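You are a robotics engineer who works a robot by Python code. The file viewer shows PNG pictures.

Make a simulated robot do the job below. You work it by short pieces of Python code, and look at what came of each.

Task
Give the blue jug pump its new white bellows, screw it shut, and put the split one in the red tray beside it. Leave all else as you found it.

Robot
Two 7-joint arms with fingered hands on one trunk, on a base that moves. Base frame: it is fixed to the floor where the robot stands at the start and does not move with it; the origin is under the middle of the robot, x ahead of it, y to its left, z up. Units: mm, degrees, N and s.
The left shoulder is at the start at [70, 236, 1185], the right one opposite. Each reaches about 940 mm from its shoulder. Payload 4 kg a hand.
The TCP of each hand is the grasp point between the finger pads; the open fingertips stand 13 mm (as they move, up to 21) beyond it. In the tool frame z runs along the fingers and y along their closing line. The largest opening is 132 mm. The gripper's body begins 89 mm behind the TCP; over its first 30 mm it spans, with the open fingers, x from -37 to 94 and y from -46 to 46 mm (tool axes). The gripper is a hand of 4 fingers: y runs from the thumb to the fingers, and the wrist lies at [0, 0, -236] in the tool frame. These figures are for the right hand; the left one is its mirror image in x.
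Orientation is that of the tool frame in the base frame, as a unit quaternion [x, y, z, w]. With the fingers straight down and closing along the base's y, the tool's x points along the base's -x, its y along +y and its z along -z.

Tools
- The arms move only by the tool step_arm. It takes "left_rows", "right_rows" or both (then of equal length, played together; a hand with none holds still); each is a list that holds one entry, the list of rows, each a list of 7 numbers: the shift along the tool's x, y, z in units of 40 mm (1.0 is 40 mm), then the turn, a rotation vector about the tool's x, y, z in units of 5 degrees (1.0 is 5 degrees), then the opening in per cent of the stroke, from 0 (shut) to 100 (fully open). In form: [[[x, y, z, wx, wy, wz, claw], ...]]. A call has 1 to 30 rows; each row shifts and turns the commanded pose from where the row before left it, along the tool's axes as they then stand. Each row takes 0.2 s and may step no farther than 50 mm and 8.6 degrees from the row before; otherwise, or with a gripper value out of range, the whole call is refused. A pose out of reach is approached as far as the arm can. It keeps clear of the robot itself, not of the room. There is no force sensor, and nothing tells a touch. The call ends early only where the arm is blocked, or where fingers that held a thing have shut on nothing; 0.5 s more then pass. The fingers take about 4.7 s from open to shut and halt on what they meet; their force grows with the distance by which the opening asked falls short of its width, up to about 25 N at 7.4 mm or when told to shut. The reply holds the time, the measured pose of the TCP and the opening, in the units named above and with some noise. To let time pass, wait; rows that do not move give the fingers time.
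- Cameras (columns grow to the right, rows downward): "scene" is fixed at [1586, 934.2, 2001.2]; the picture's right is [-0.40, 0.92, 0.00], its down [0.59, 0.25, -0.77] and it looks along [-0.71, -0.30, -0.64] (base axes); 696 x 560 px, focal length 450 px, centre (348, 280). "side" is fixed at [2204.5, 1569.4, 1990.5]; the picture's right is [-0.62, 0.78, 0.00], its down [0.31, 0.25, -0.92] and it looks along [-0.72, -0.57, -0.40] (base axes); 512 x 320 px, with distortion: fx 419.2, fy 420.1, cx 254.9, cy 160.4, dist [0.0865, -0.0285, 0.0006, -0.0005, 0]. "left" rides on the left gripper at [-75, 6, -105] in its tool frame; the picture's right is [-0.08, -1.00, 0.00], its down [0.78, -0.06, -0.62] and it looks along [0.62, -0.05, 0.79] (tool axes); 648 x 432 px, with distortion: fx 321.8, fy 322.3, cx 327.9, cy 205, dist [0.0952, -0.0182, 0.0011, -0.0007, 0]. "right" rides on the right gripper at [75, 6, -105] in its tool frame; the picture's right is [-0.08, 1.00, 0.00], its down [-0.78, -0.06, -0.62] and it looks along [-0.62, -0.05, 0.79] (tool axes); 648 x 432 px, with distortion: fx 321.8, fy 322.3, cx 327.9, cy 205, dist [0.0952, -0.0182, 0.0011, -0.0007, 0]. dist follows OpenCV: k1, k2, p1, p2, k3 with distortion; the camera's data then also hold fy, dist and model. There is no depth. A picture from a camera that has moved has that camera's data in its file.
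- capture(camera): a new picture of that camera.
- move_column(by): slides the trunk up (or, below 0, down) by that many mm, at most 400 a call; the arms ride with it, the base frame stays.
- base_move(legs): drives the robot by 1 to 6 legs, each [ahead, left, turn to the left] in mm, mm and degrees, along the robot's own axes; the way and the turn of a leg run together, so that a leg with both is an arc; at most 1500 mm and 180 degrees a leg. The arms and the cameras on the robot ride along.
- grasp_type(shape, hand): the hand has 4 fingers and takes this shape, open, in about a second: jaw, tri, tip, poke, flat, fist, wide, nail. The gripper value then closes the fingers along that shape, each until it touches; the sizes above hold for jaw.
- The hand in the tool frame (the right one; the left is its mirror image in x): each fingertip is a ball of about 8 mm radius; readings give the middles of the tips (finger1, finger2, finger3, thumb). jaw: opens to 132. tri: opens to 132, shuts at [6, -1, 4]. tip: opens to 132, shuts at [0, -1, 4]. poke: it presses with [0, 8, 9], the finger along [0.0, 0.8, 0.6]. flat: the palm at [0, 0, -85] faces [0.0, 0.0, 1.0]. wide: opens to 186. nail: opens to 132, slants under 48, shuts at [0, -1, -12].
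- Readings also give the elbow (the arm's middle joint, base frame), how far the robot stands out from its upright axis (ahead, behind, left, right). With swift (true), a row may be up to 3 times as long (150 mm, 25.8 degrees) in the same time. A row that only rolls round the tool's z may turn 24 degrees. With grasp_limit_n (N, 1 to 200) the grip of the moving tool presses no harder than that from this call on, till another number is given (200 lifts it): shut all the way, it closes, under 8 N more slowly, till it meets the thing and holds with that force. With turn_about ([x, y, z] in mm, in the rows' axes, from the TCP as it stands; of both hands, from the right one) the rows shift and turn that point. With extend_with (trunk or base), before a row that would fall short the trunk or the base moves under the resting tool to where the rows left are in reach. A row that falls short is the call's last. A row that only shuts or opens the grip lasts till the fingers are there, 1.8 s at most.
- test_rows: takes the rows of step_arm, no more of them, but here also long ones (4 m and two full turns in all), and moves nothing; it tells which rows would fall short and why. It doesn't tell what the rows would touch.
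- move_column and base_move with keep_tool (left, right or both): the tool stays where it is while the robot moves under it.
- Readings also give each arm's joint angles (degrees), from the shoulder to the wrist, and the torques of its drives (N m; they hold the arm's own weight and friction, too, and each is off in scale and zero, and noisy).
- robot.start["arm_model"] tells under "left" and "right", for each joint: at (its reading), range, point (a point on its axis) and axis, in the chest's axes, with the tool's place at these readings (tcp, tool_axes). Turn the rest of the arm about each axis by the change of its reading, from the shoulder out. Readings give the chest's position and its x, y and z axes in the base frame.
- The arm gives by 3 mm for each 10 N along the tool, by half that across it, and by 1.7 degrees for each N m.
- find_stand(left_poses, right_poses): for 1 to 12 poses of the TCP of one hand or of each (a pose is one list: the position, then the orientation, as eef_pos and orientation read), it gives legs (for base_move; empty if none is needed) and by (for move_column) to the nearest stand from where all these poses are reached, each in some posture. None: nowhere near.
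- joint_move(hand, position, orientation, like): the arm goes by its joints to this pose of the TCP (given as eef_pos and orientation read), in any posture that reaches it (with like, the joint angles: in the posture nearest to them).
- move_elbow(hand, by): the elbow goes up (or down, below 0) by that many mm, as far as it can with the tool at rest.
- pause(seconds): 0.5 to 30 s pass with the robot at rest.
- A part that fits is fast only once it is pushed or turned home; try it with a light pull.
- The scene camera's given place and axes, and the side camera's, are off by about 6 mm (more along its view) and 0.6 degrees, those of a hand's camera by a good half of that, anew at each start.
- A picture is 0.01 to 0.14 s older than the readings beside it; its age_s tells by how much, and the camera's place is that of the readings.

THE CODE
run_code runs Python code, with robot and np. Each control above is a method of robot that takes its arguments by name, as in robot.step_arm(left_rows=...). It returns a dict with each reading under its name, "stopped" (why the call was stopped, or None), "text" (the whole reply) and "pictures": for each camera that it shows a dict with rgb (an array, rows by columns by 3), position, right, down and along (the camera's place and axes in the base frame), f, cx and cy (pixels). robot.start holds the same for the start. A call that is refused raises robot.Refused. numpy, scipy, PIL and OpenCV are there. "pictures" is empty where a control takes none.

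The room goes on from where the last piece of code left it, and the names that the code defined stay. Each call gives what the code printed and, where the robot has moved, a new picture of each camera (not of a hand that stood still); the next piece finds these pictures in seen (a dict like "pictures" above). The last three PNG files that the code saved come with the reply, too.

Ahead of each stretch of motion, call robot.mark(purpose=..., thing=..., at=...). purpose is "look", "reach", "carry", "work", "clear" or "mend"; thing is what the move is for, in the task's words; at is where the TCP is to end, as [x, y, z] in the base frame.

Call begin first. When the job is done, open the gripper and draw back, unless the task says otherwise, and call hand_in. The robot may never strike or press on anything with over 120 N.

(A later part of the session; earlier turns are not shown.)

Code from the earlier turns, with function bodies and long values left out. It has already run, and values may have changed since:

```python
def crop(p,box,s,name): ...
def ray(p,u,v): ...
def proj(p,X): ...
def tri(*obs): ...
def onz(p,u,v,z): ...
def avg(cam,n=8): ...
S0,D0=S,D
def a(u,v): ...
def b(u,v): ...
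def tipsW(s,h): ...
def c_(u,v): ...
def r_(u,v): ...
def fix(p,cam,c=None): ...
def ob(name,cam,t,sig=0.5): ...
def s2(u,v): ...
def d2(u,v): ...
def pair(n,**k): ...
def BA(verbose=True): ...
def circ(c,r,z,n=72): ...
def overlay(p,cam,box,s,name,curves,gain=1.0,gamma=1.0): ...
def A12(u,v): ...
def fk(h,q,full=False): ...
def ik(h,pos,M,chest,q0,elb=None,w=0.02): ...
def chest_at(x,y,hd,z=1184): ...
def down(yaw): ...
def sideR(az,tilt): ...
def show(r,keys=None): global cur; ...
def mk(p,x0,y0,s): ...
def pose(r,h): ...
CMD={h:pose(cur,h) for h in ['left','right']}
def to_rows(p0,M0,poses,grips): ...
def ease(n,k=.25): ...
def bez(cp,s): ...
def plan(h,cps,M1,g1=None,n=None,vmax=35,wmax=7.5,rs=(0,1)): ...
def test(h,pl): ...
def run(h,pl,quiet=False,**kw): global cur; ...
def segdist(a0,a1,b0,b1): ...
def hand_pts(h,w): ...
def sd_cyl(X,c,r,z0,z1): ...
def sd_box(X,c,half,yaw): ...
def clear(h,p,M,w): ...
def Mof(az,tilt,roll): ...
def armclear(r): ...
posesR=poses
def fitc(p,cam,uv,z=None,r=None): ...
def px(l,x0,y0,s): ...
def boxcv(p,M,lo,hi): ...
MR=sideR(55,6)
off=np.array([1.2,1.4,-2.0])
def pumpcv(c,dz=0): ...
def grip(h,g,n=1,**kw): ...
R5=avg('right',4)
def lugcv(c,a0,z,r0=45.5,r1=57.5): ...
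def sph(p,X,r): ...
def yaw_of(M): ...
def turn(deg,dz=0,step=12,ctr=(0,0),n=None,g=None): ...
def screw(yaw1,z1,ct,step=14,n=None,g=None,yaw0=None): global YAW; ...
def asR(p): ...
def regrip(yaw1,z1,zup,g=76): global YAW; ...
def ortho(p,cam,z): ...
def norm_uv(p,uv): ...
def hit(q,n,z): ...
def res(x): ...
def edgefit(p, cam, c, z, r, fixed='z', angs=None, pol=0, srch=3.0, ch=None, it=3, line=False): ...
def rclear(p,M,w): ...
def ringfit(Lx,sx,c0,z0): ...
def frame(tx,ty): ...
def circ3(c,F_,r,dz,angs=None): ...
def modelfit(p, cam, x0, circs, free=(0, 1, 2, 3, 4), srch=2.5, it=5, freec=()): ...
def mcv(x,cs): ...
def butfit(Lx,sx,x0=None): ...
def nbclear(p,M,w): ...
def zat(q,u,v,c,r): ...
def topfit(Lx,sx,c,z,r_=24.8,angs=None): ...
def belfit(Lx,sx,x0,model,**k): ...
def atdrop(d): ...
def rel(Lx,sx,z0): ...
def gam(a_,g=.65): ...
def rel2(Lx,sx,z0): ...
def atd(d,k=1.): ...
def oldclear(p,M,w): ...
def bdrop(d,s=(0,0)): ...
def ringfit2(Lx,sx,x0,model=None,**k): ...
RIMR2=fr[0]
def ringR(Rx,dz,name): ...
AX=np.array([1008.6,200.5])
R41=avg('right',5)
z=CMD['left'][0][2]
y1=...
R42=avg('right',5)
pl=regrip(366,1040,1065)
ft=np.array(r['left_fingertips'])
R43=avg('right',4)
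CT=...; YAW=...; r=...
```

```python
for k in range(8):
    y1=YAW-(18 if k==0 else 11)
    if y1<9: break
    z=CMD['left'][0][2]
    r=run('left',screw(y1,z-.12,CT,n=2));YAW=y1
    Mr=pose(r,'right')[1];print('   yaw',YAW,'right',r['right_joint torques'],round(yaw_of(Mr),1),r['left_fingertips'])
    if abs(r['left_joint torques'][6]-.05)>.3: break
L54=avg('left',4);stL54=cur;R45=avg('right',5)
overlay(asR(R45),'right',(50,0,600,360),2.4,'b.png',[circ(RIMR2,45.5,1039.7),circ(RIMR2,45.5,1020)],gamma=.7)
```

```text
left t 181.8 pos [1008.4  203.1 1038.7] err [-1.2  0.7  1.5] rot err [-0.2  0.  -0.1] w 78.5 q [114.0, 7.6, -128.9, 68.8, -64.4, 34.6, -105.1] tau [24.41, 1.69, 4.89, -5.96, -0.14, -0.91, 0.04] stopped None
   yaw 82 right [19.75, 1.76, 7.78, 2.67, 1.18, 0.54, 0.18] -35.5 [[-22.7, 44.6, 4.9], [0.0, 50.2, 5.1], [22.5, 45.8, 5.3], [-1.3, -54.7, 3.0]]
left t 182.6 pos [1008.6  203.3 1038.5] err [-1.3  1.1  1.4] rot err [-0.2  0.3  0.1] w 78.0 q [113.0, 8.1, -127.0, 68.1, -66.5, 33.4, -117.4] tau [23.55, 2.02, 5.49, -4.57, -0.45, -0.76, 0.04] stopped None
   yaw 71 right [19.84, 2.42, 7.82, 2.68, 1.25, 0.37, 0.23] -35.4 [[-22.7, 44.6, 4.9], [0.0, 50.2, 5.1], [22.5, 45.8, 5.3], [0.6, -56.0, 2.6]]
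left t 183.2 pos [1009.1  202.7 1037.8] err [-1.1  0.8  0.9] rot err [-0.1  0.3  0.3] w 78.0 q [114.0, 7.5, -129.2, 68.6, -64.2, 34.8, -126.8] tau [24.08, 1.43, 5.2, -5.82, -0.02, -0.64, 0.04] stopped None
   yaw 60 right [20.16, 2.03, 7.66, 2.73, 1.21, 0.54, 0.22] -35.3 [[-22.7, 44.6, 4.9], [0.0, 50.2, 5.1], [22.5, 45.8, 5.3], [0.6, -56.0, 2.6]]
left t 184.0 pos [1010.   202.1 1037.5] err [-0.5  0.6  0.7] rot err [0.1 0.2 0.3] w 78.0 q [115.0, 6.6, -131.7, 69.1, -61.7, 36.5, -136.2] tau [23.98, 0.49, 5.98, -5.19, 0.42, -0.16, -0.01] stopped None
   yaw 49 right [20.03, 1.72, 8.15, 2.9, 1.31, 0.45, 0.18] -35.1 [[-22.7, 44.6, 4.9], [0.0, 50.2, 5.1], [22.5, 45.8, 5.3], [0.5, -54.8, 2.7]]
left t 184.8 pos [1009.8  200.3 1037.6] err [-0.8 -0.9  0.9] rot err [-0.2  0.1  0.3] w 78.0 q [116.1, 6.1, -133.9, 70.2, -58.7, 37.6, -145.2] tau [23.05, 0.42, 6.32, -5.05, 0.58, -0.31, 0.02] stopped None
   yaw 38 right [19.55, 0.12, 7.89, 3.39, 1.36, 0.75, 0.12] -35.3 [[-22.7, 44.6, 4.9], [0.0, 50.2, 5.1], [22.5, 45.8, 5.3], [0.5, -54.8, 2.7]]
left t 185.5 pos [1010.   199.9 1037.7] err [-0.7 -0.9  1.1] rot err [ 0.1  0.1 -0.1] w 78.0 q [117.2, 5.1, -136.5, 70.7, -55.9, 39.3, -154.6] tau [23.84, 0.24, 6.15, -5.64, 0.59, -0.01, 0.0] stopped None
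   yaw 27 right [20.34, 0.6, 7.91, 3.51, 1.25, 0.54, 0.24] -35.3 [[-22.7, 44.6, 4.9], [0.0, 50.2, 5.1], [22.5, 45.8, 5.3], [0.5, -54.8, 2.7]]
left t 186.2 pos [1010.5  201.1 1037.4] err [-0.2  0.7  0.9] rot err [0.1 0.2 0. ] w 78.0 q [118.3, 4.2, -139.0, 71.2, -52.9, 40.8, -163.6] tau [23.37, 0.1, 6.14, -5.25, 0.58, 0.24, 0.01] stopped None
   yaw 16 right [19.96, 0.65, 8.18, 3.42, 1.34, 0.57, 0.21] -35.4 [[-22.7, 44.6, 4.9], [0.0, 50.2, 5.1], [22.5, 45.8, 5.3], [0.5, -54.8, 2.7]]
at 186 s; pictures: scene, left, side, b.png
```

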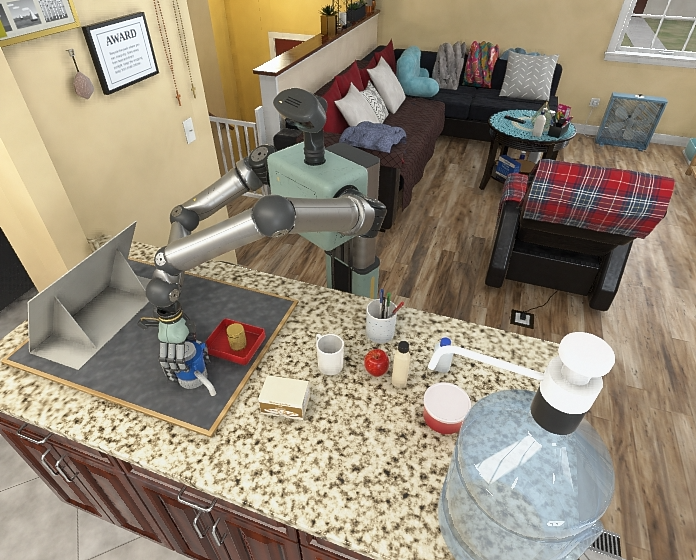

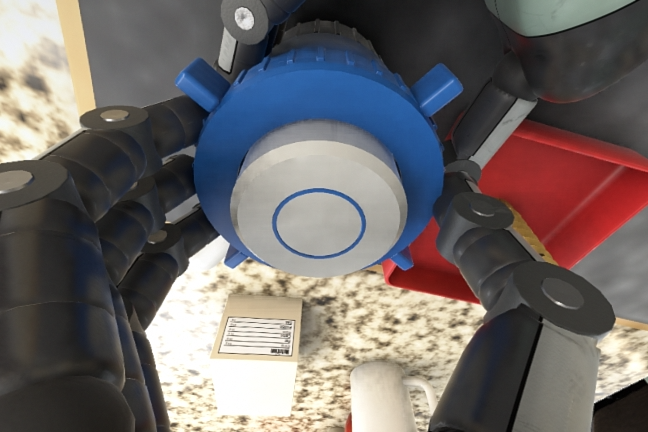

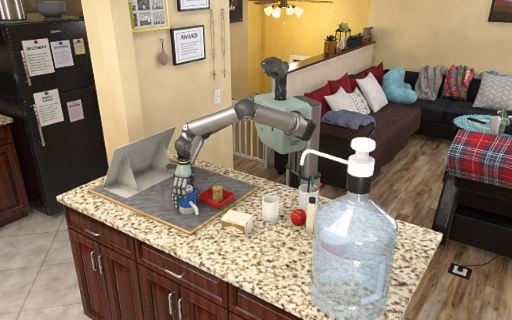

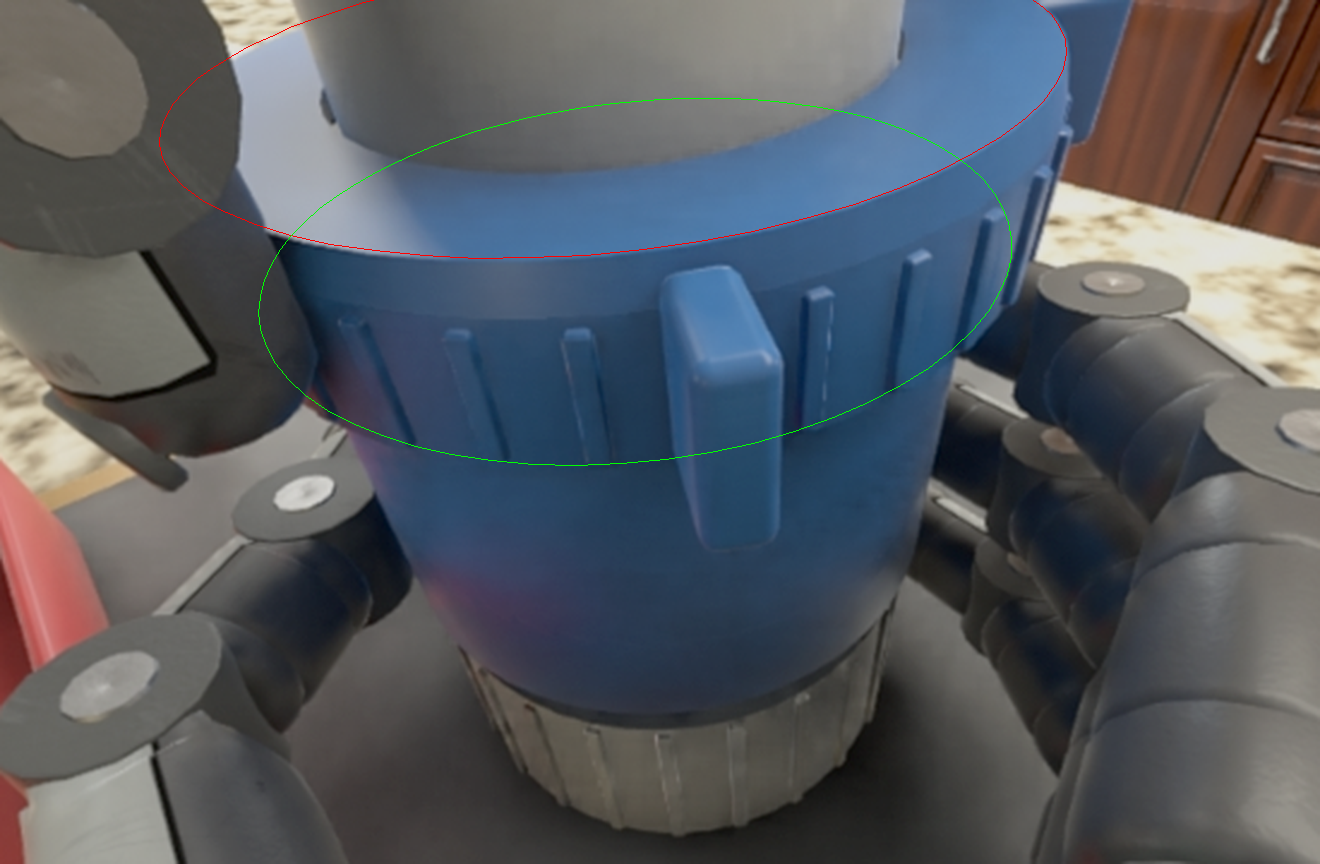

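```python
robot.mark(purpose='reach',thing='screw ring of the pump (new grip)',at=[1008,202,1038])
CT=np.array([0,-2.,0])
r=run('left',regrip(108,1038,1062));YAW=108
r=grip('left',0);ft=np.array(r['left_fingertips']);print(ft.tolist())
L55=avg('left',3);R46=avg('right',3)
if 46<ft[1,1]<53 and abs(ft[0,1]-ft[2,1])<4.5 and -58<ft[3,1]<-52:
    robot.mark(purpose='work',thing='screw ring of the pump (tighten)',at=[1009,202,1037])
    for k in range(8):
        y1=YAW-(28 if k==0 else 10)
        z=CMD['left'][0][2]
        r=run('left',screw(y1,z-(.8 if k==0 else .1),CT,n=4 if k==0 else 2));YAW=y1
        Mr=pose(r,'right')[1];print('   yaw',YAW,'right',r['right_joint torques'],round(yaw_of(Mr),1),r['left_fingertips'])
        if abs(r['left_joint torques'][6]-.05)>.25: break
L56=avg('left',4);stL56=cur;R47=avg('right',5)
overlay(asR(R47),'right',(50,0,600,360),2.4,'b.png',[circ(RIMR2,45.5,1039.7),circ(RIMR2,45.5,1020)],gamma=.7)
crop(np.hstack([x['rgb'][0:290,160:480] for x in (L55,L56)]),(0,0,640,290),2,'c.png')
```

```text
left t 189.4 pos [1006.1  203.1 1039.1] err [-1.9  0.7  1.1] rot err [-0.1  0.2  0.1] w 100.6 q [110.4, 9.3, -121.0, 66.5, -72.3, 29.3, -83.6] tau [23.13, 1.09, 6.87, -3.47, 0.04, -0.1, 0.09] stopped None
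left t 191.2 pos [1006.   202.9 1039.1] err [-2.   0.5  1.1] rot err [-0.1  0.2  0.1] w 78.4 q [110.4, 9.3, -120.9, 66.5, -72.3, 29.2, -83.7] tau [23.62, 1.29, 6.89, -3.53, -0.06, -0.15, 0.17] stopped None
[[-23.2, 44.6, 5.1], [0.1, 49.9, 4.9], [23.5, 45.1, 4.8], [-0.4, -55.8, 3.5]]
left t 192.3 pos [1008.3  203.8 1039. ] err [-0.6  1.3  1.8] rot err [0.  0.1 0.6] w 78.2 q [112.9, 8.3, -126.2, 68.2, -67.3, 32.6, -108.0] tau [22.19, 0.71, 5.85, -2.95, -0.09, 0.21, -0.24] stopped None
   yaw 80 right [20.43, 2.2, 9.05, 2.04, 1.78, 0.14, 0.16] -35.6 [[-22.7, 44.0, 6.0], [0.1, 49.9, 4.9], [23.5, 45.1, 4.8], [-0.4, -55.8, 3.5]]
at 192 s; pictures: scene, left, side, b.png, c.png
```

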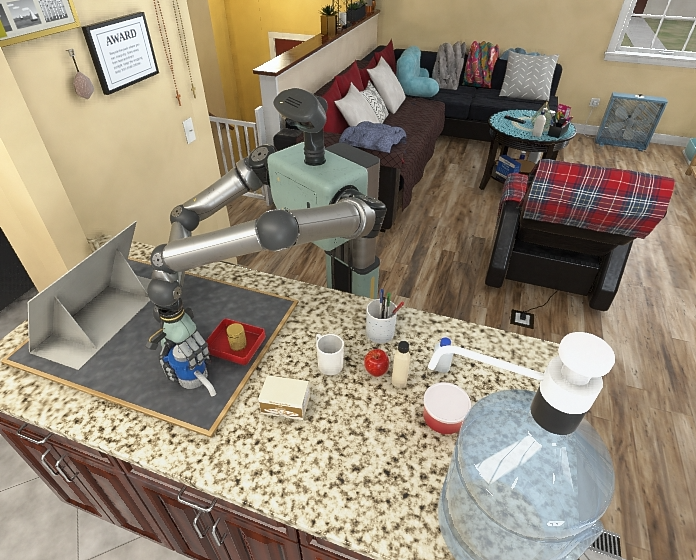

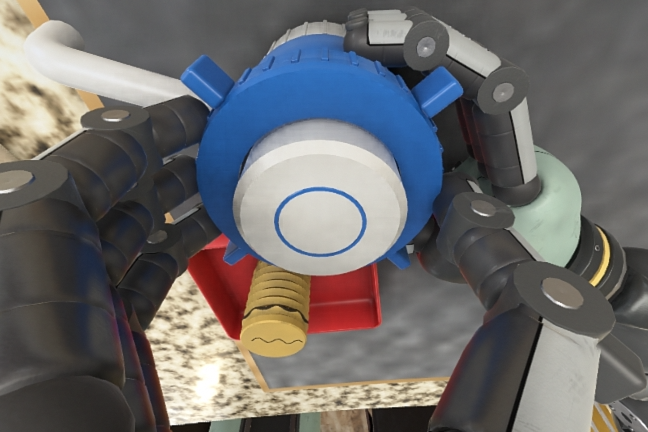

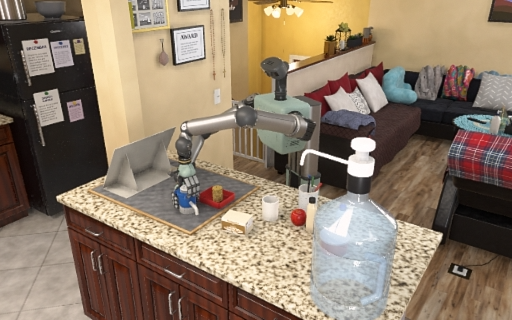

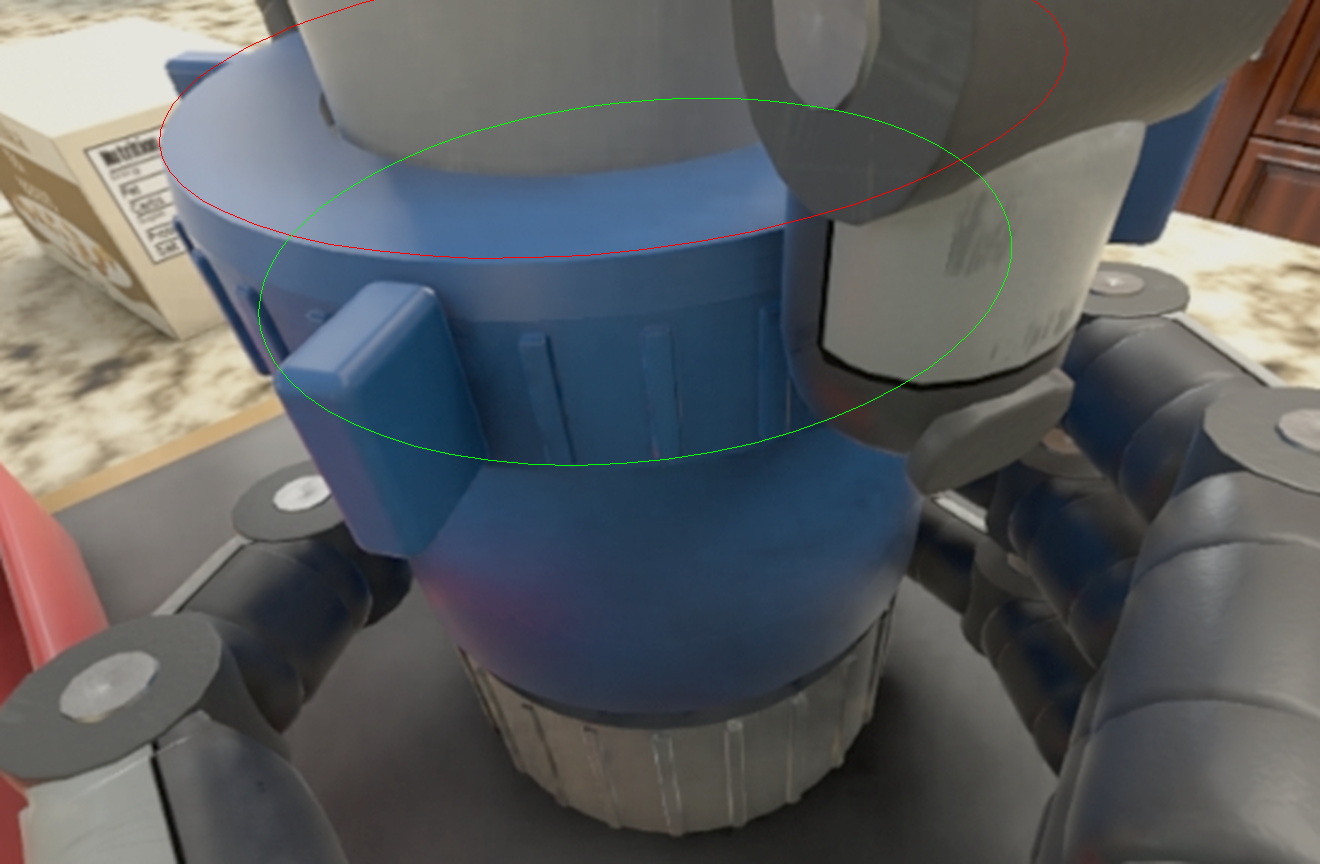

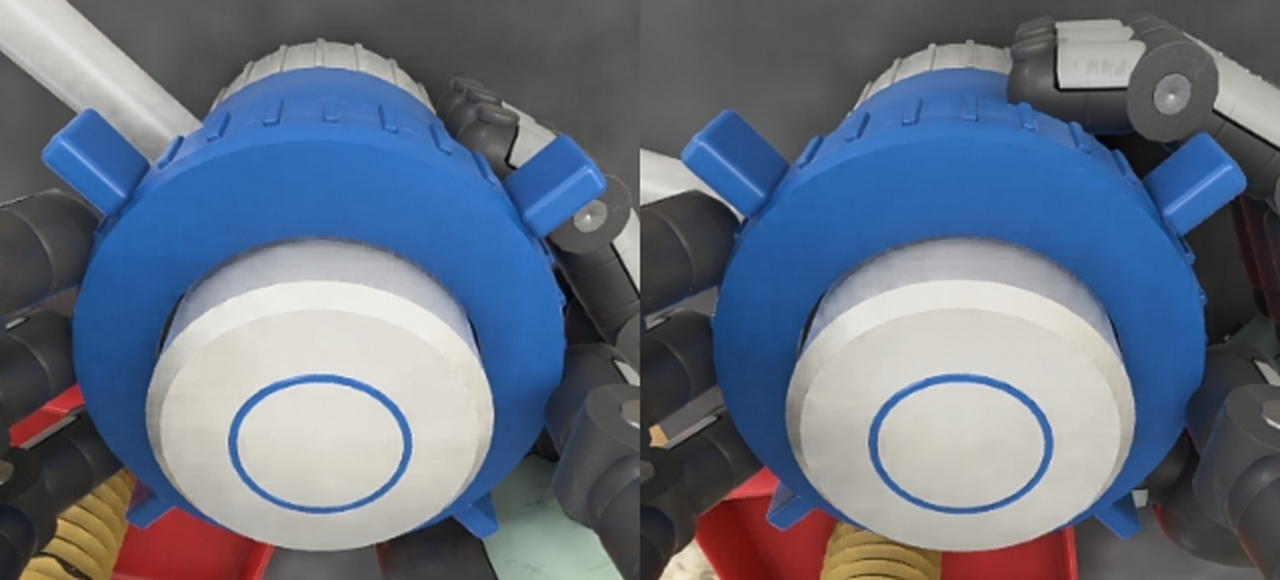

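```python
z=CMD['left'][0][2]
r=run('left',screw(YAW-8,z,CT,n=3));YAW-=8
print('right',r['right_joint torques'],round(yaw_of(pose(r,'right')[1]),1),r['left_fingertips'])
L57=avg('left',4);stL57=cur;R48=avg('right',5)
crop(gam(np.hstack([x['rgb'][60:360,150:450] for x in (R47,R48)])),(0,0,600,300),2.3,'b.png')
crop(np.hstack([x['rgb'][0:290,160:480] for x in (L56,L57)]),(0,0,640,290),2,'c.png')
```

```text
left t 193.1 pos [1008.7  203.8 1039. ] err [-0.5  1.4  1.8] rot err [0.  0.1 0.8] w 78.2 q [113.6, 7.8, -127.8, 68.4, -65.8, 34.0, -115.0] tau [22.25, 0.75, 5.58, -3.18, -0.09, 0.26, -0.24] stopped None
right [21.06, 2.34, 8.99, 2.03, 1.78, 0.06, 0.13] -35.6 [[-22.7, 44.0, 6.0], [0.1, 49.9, 4.9], [23.5, 45.1, 4.8], [-0.4, -55.8, 3.5]]
at 193 s; pictures: scene, left, side, b.png, c.png
```

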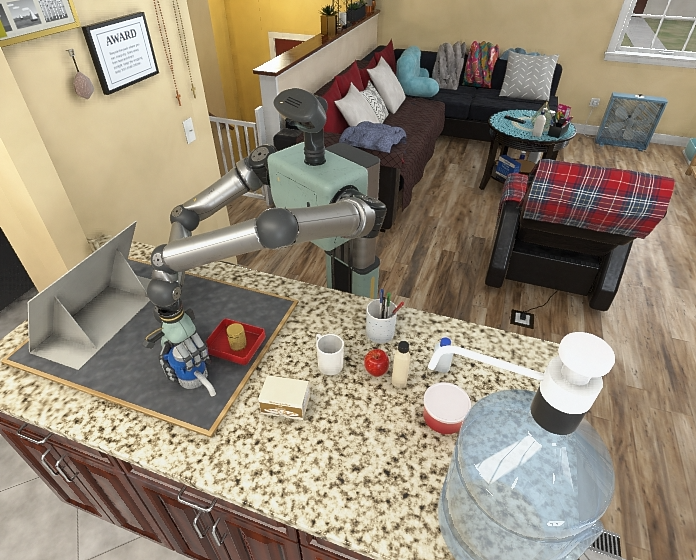

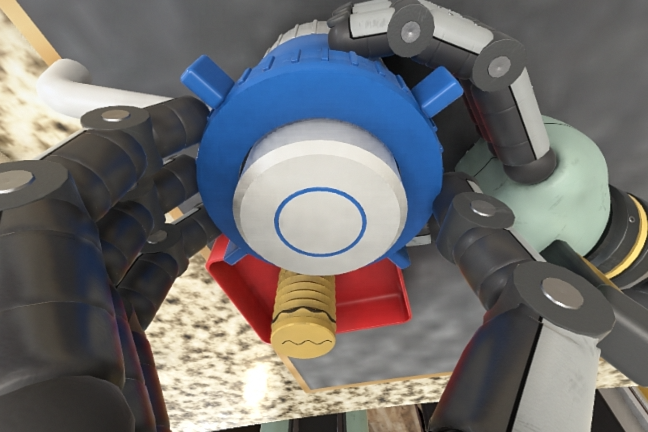

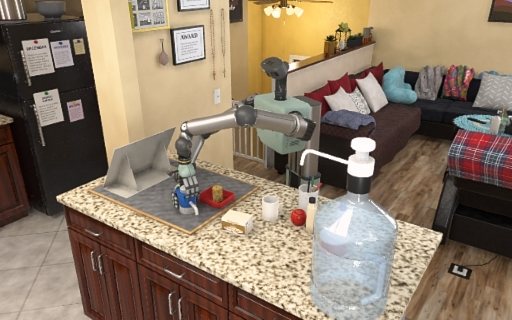

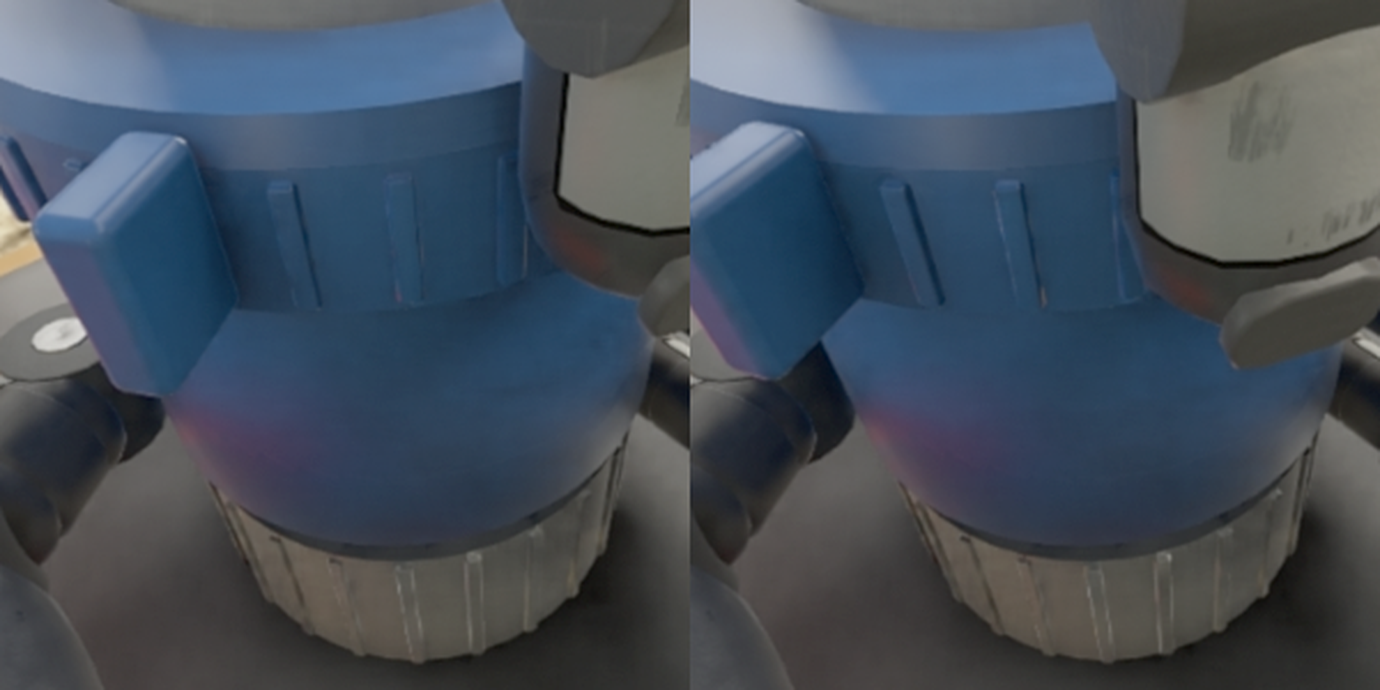

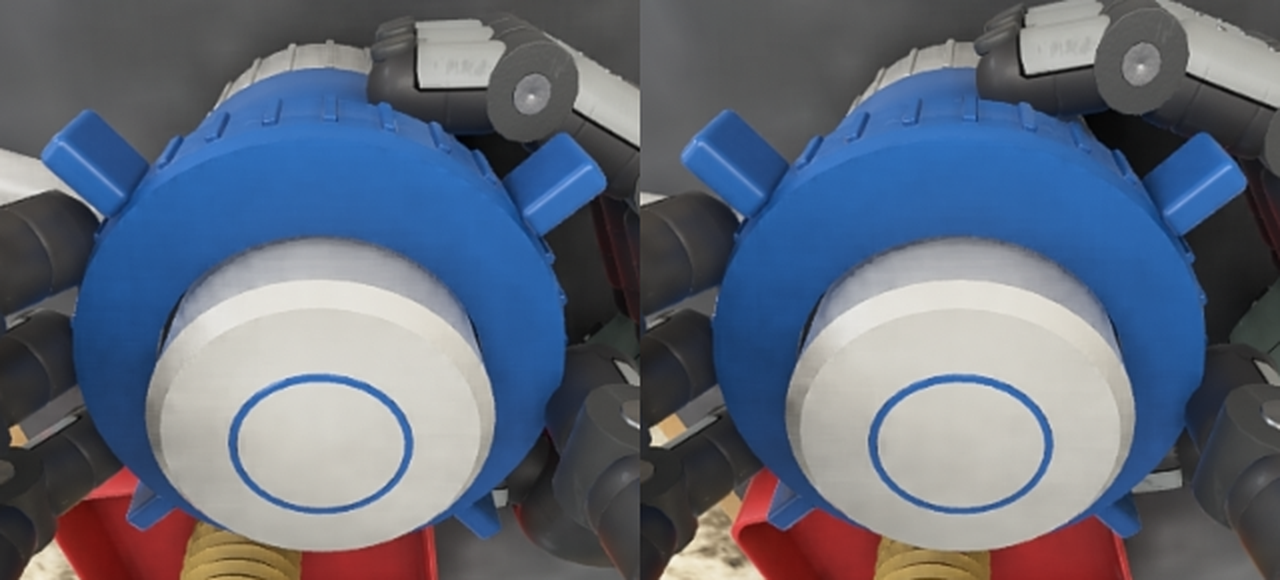

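```python
def ribshift(A_,B_):
    a_=A_['rgb'][308:335,290:375].mean((0,2));b_=B_['rgb'][308:335,290:375].mean((0,2))
    hp=lambda v:v-np.convolve(np.pad(v,5,'edge'),np.ones(11)/11,'valid')
    a_,b_=np.abs(hp(a_)),np.abs(hp(b_));return int(np.argmax([np.dot(a_[14:-14],np.roll(b_,-s)[14:-14]) for s in range(-14,15)])-14)
for k in range(6):
    z=CMD['left'][0][2]
    r=run('left',screw(YAW-8,z-.05,CT,n=2));YAW-=8
    R49=avg('right',4);sft=ribshift(R48,R49)
    print('  yaw',YAW,'rib shift',sft,'right',r['right_joint torques'],round(yaw_of(pose(r,'right')[1]),1),r['left_fingertips'])
    if r['left_joint torques'][6]<-.48 or abs(sft)>3: break
L58=avg('left',4);stL58=cur
crop(gam(np.hstack([x['rgb'][60:360,150:450] for x in (R48,R49)])),(0,0,600,300),2.3,'b.png')
crop(np.hstack([x['rgb'][0:290,160:480] for x in (L57,L58)]),(0,0,640,290),2,'c.png')
```

```text
left t 194.0 pos [1009.2  202.6 1038.1] err [-0.3  0.3  0.9] rot err [0.1 0.3 2.3] w 78.1 q [113.4, 7.6, -127.8, 67.8, -66.0, 34.2, -121.9] tau [21.72, -0.47, 6.07, -3.36, 0.77, -0.12, -1.21] stopped None
  yaw 64 rib shift -7 right [21.01, 1.51, 8.59, 2.99, 1.55, 0.96, 0.0] -37.2 [[-22.7, 44.0, 6.0], [0.1, 49.9, 4.9], [23.5, 45.1, 4.8], [-0.4, -55.8, 3.5]]
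at 194 s; pictures: scene, left, side, b.png, c.png
```

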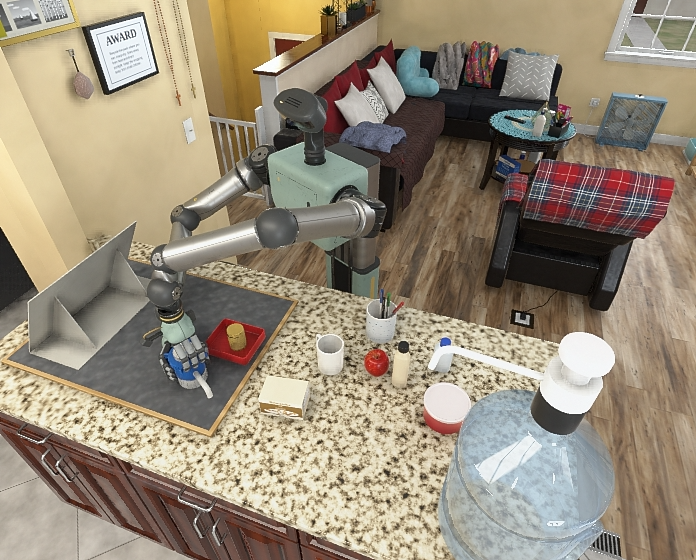

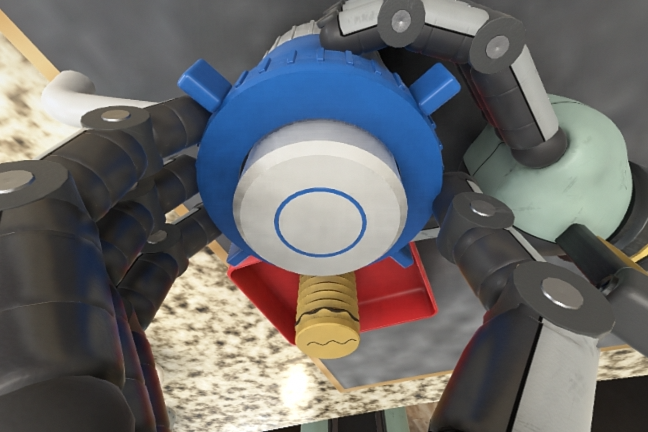

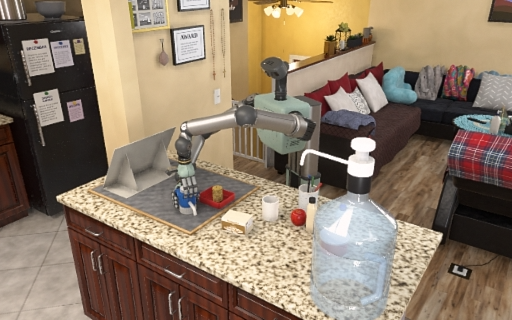

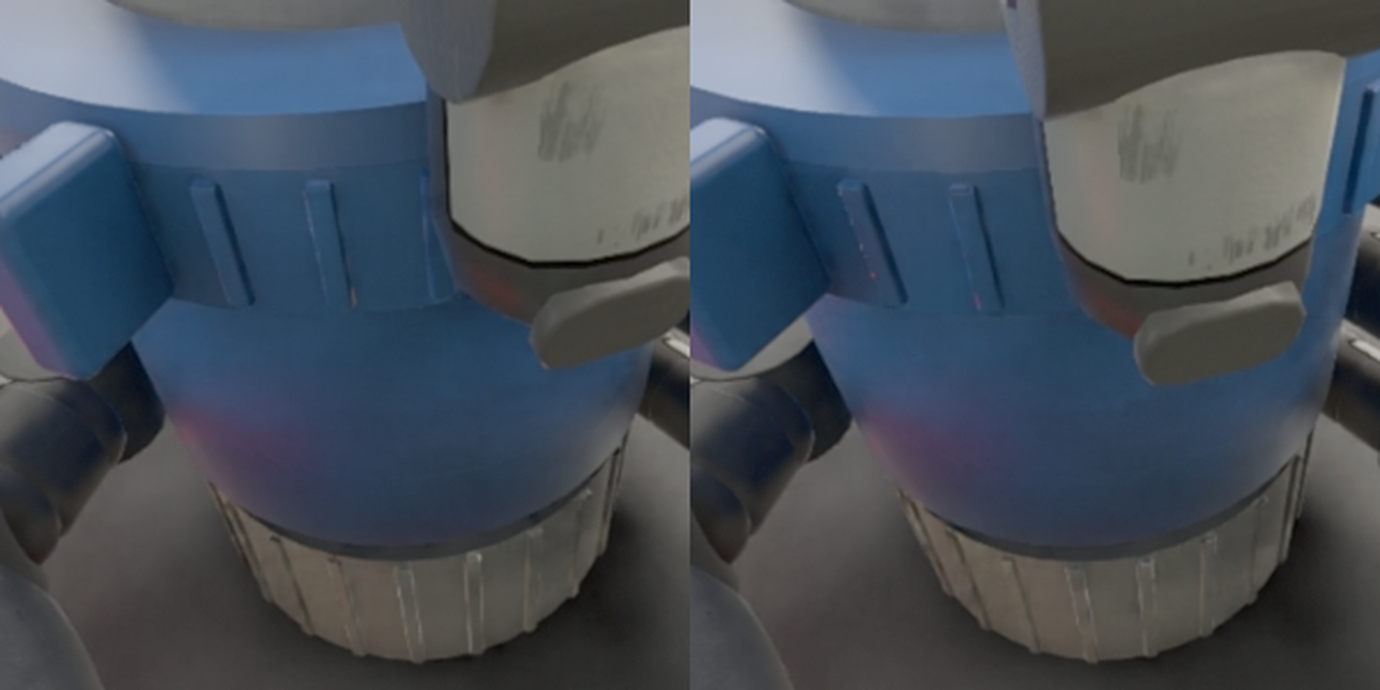

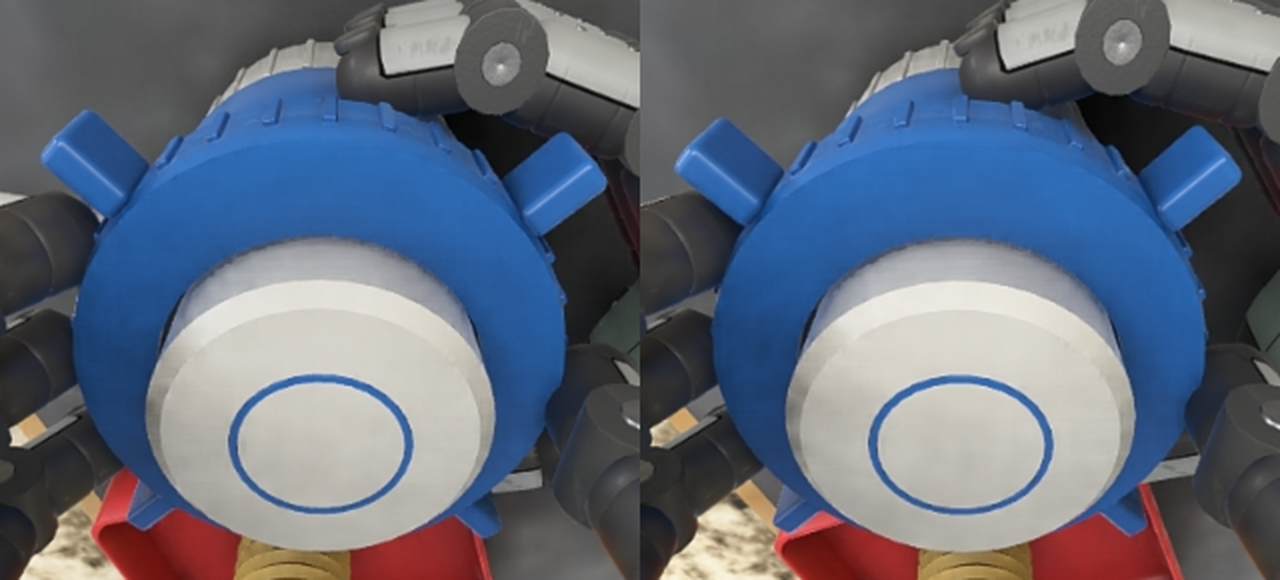

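```python
robot.mark(purpose='clear',thing='screw ring of the pump',at=[880,400,1190])
p,M=CMD['left'];M2=down(YAW+2.5);p2=np.r_[AX,p[2]+.5]
r=run('left',([(p,M2),(p,M2),(p2,M2),(p2,M2),(p2,M2)],[80]*5));print(r['left_fingertips'])
R50=avg('right',3)
pl=plan('left',[p2+[0,0,110],[960,270,1190],[880,400,1190]],down(85),vmax=32,rs=(.3,1))
r=run('left',(pl[0],[80]*5+[100]*(len(pl[0])-5)))
R51=avg('right',5)
robot.mark(purpose='clear',thing='blue jug pump body',at=posesR[13][0].round().tolist())
r=grip('right',85);print(r['right_fingertips'])
R52=avg('right',3)
pl=plan('right',[CMD['right'][0]-MR[:,2]*22+[0,0,2],posesR[-1][0]+off*.5],posesR[-1][1],g1=100,n=4)
back=pl[0]+[posesR[i] for i in (25,24,23,22,21,20,19,18,17,16,15,14,13)]
rows=np.array(to_rows(*CMD['right'],back,[100]*len(back)));print((np.linalg.norm(rows[:,3:6],axis=1)*5).round(1))
def oldclearR(p,M,w):
    H=hand_pts('right',w);X=H[:,:3]@M.T+p;return round((sd_cyl(X,np.array([852,251.]),27,930,1010)-H[:,3]).min())
print([(oldclearR(pp,MM,132),min(clear('right',pp,MM,125).values())) for pp,MM in back]);test('right',(back,[100]*len(back)))
crop(gam(np.vstack([x['rgb'][0:250,50:560] for x in (R5,R51)]),.8),(0,0,510,500),2.2,'b.png')
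```

```text
left t 195.4 pos [1008.3  198.8 1039.5] err [-0.3 -1.7  1.8] rot err [ 0.1  0.4 -0.2] w 101.7 q [113.4, 7.2, -127.8, 67.7, -66.1, 34.3, -121.8] tau [23.42, 1.41, 5.9, -4.29, -0.06, -0.06, 0.04] stopped None
[[-22.8, 61.1, 5.5], [0.3, 61.1, 5.2], [23.1, 61.0, 5.8], [0.4, -62.8, 3.0]]
left t 198.5 pos [ 879.2  401.2 1190.1] err [-0.8  1.2  0.1] rot err [ 0.1 -0.  -0. ] w 131.3 q [146.0, 41.7, -124.8, 117.4, -77.9, 37.5, -95.9] tau [14.19, -5.48, 7.18, -4.49, -0.11, 0.05, 0.1] stopped None
right t 200.2 pos [1010.7  199.6  980.3] err [-1.4 -1.6  1.4] rot err [-0.1 -0.  -0.3] w 111.0 q [62.3, 26.8, -93.3, 72.5, 4.5, 29.8, 154.4] tau [21.41, 1.22, 9.06, 2.66, 1.81, 0.29, 0.29] stopped None
[[23.0, 64.3, 5.1], [0.3, 63.9, 4.7], [-23.1, 64.8, 4.2], [0.2, -65.9, 4.3]]
[1.  1.6 1.6 1.  3.9 4.1 4.8 5.  5.2 5.5 5.7 5.9 6.1 6.3 6.4 6.6 6.7]
[(51, 9), (46, 10), (43, 12), (43, 16), (43, 17), (42, 17), (43, 18), (43, 19), (43, 22), (43, 25), (45, 30), (45, 36), (47, 44), (53, 54), (61, 66), (73, 80), (88, 92)]
every row is in reach
right fingertips at the last pose, as now bent (base frame): [[969.0, 147.0, 1158.0], [970.0, 125.0, 1151.0], [970.0, 103.0, 1144.0], [862.0, 144.0, 1081.0]]
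at 200 s; pictures: scene, right, left, side, b.png
```

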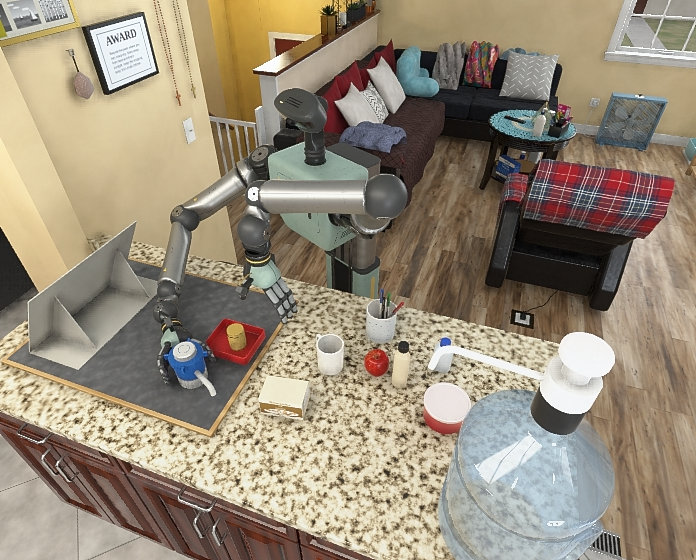

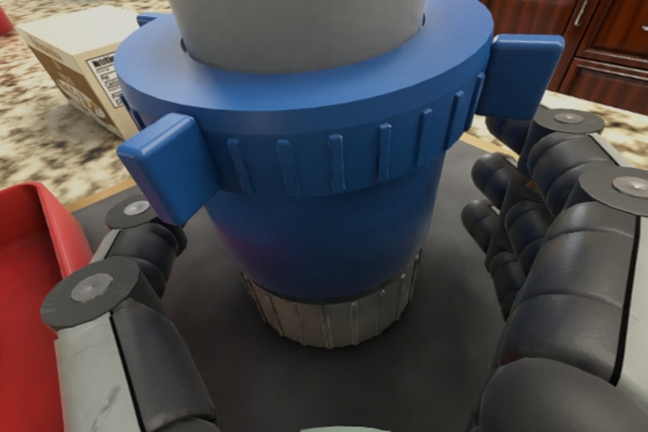

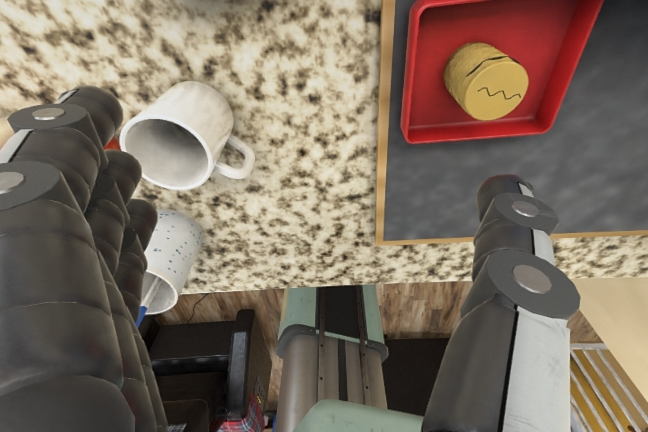

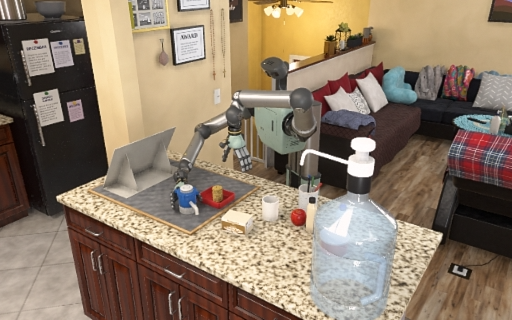

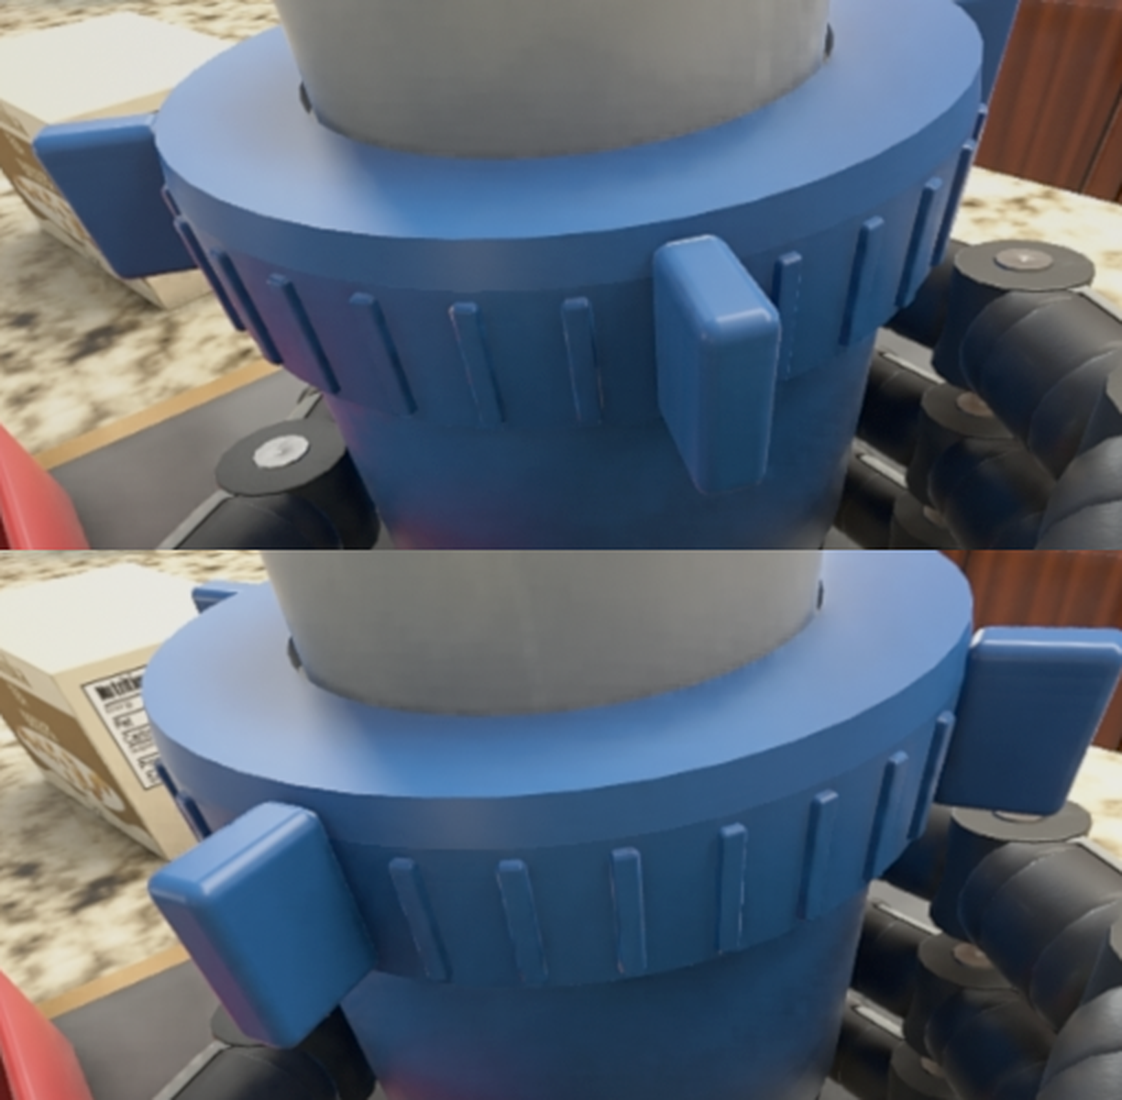

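```python
back2=back+[posesR[i] for i in (12,11,10)]
robot.mark(purpose='clear',thing='blue jug pump body',at=posesR[10][0].round().tolist())
r=run('right',(back2,[100]*len(back2)));print(armclear(r));show(r)
S9=avg('scene',6);D9=avg('side',4)
crop(np.vstack([x['rgb'][210:450,0:480] for x in (S0,S9)]),(0,0,480,480),2.6,'a.png')
crop(np.hstack([x['rgb'][300:410,150:280] for x in (S0,S9)]),(0,0,260,110),5.5,'b.png')
```

```text
right t 204.8 pos [ 880.1  130.8 1166.6] err [-1.3 -2.7  2.5] rot err [ 0.3 -0.2 -0.1] w 131.6 q [116.6, 30.3, -96.8, 110.2, -65.7, 7.4, 140.8] tau [17.92, -0.07, 9.05, -4.17, 0.72, -0.4, 0.35] stopped None
([[558.0, -139.0, 1439.0], [738.0, 78.0, 1445.0], [779.0, 88.0, 1379.0]], 285)
t 204.8 stopped None base [373.0, 348.8, -21.9] chest [377.5, 349.3, 1300.6]
left [879.2, 402.0, 1189.9] yawY 84.8 z [-0.002  0.002 -1.   ] w 131.3 q [146.0, 41.6, -124.9, 117.5, -77.8, 37.5, -95.9] tau [13.5, -5.58, 7.15, -4.56, 0.01, -0.04, 0.03] elb [762.6, 676.3, 1518.2]
right [880.1, 130.8, 1166.6] yawY 11.0 z [ 0.419  0.186 -0.888] w 131.6 q [116.6, 30.3, -96.8, 110.2, -65.7, 7.4, 140.8] tau [17.92, -0.07, 9.05, -4.17, 0.72, -0.4, 0.35] elb [556.1, -137.5, 1438.6]
at 205 s; pictures: scene, right, side, a.png, b.png
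```

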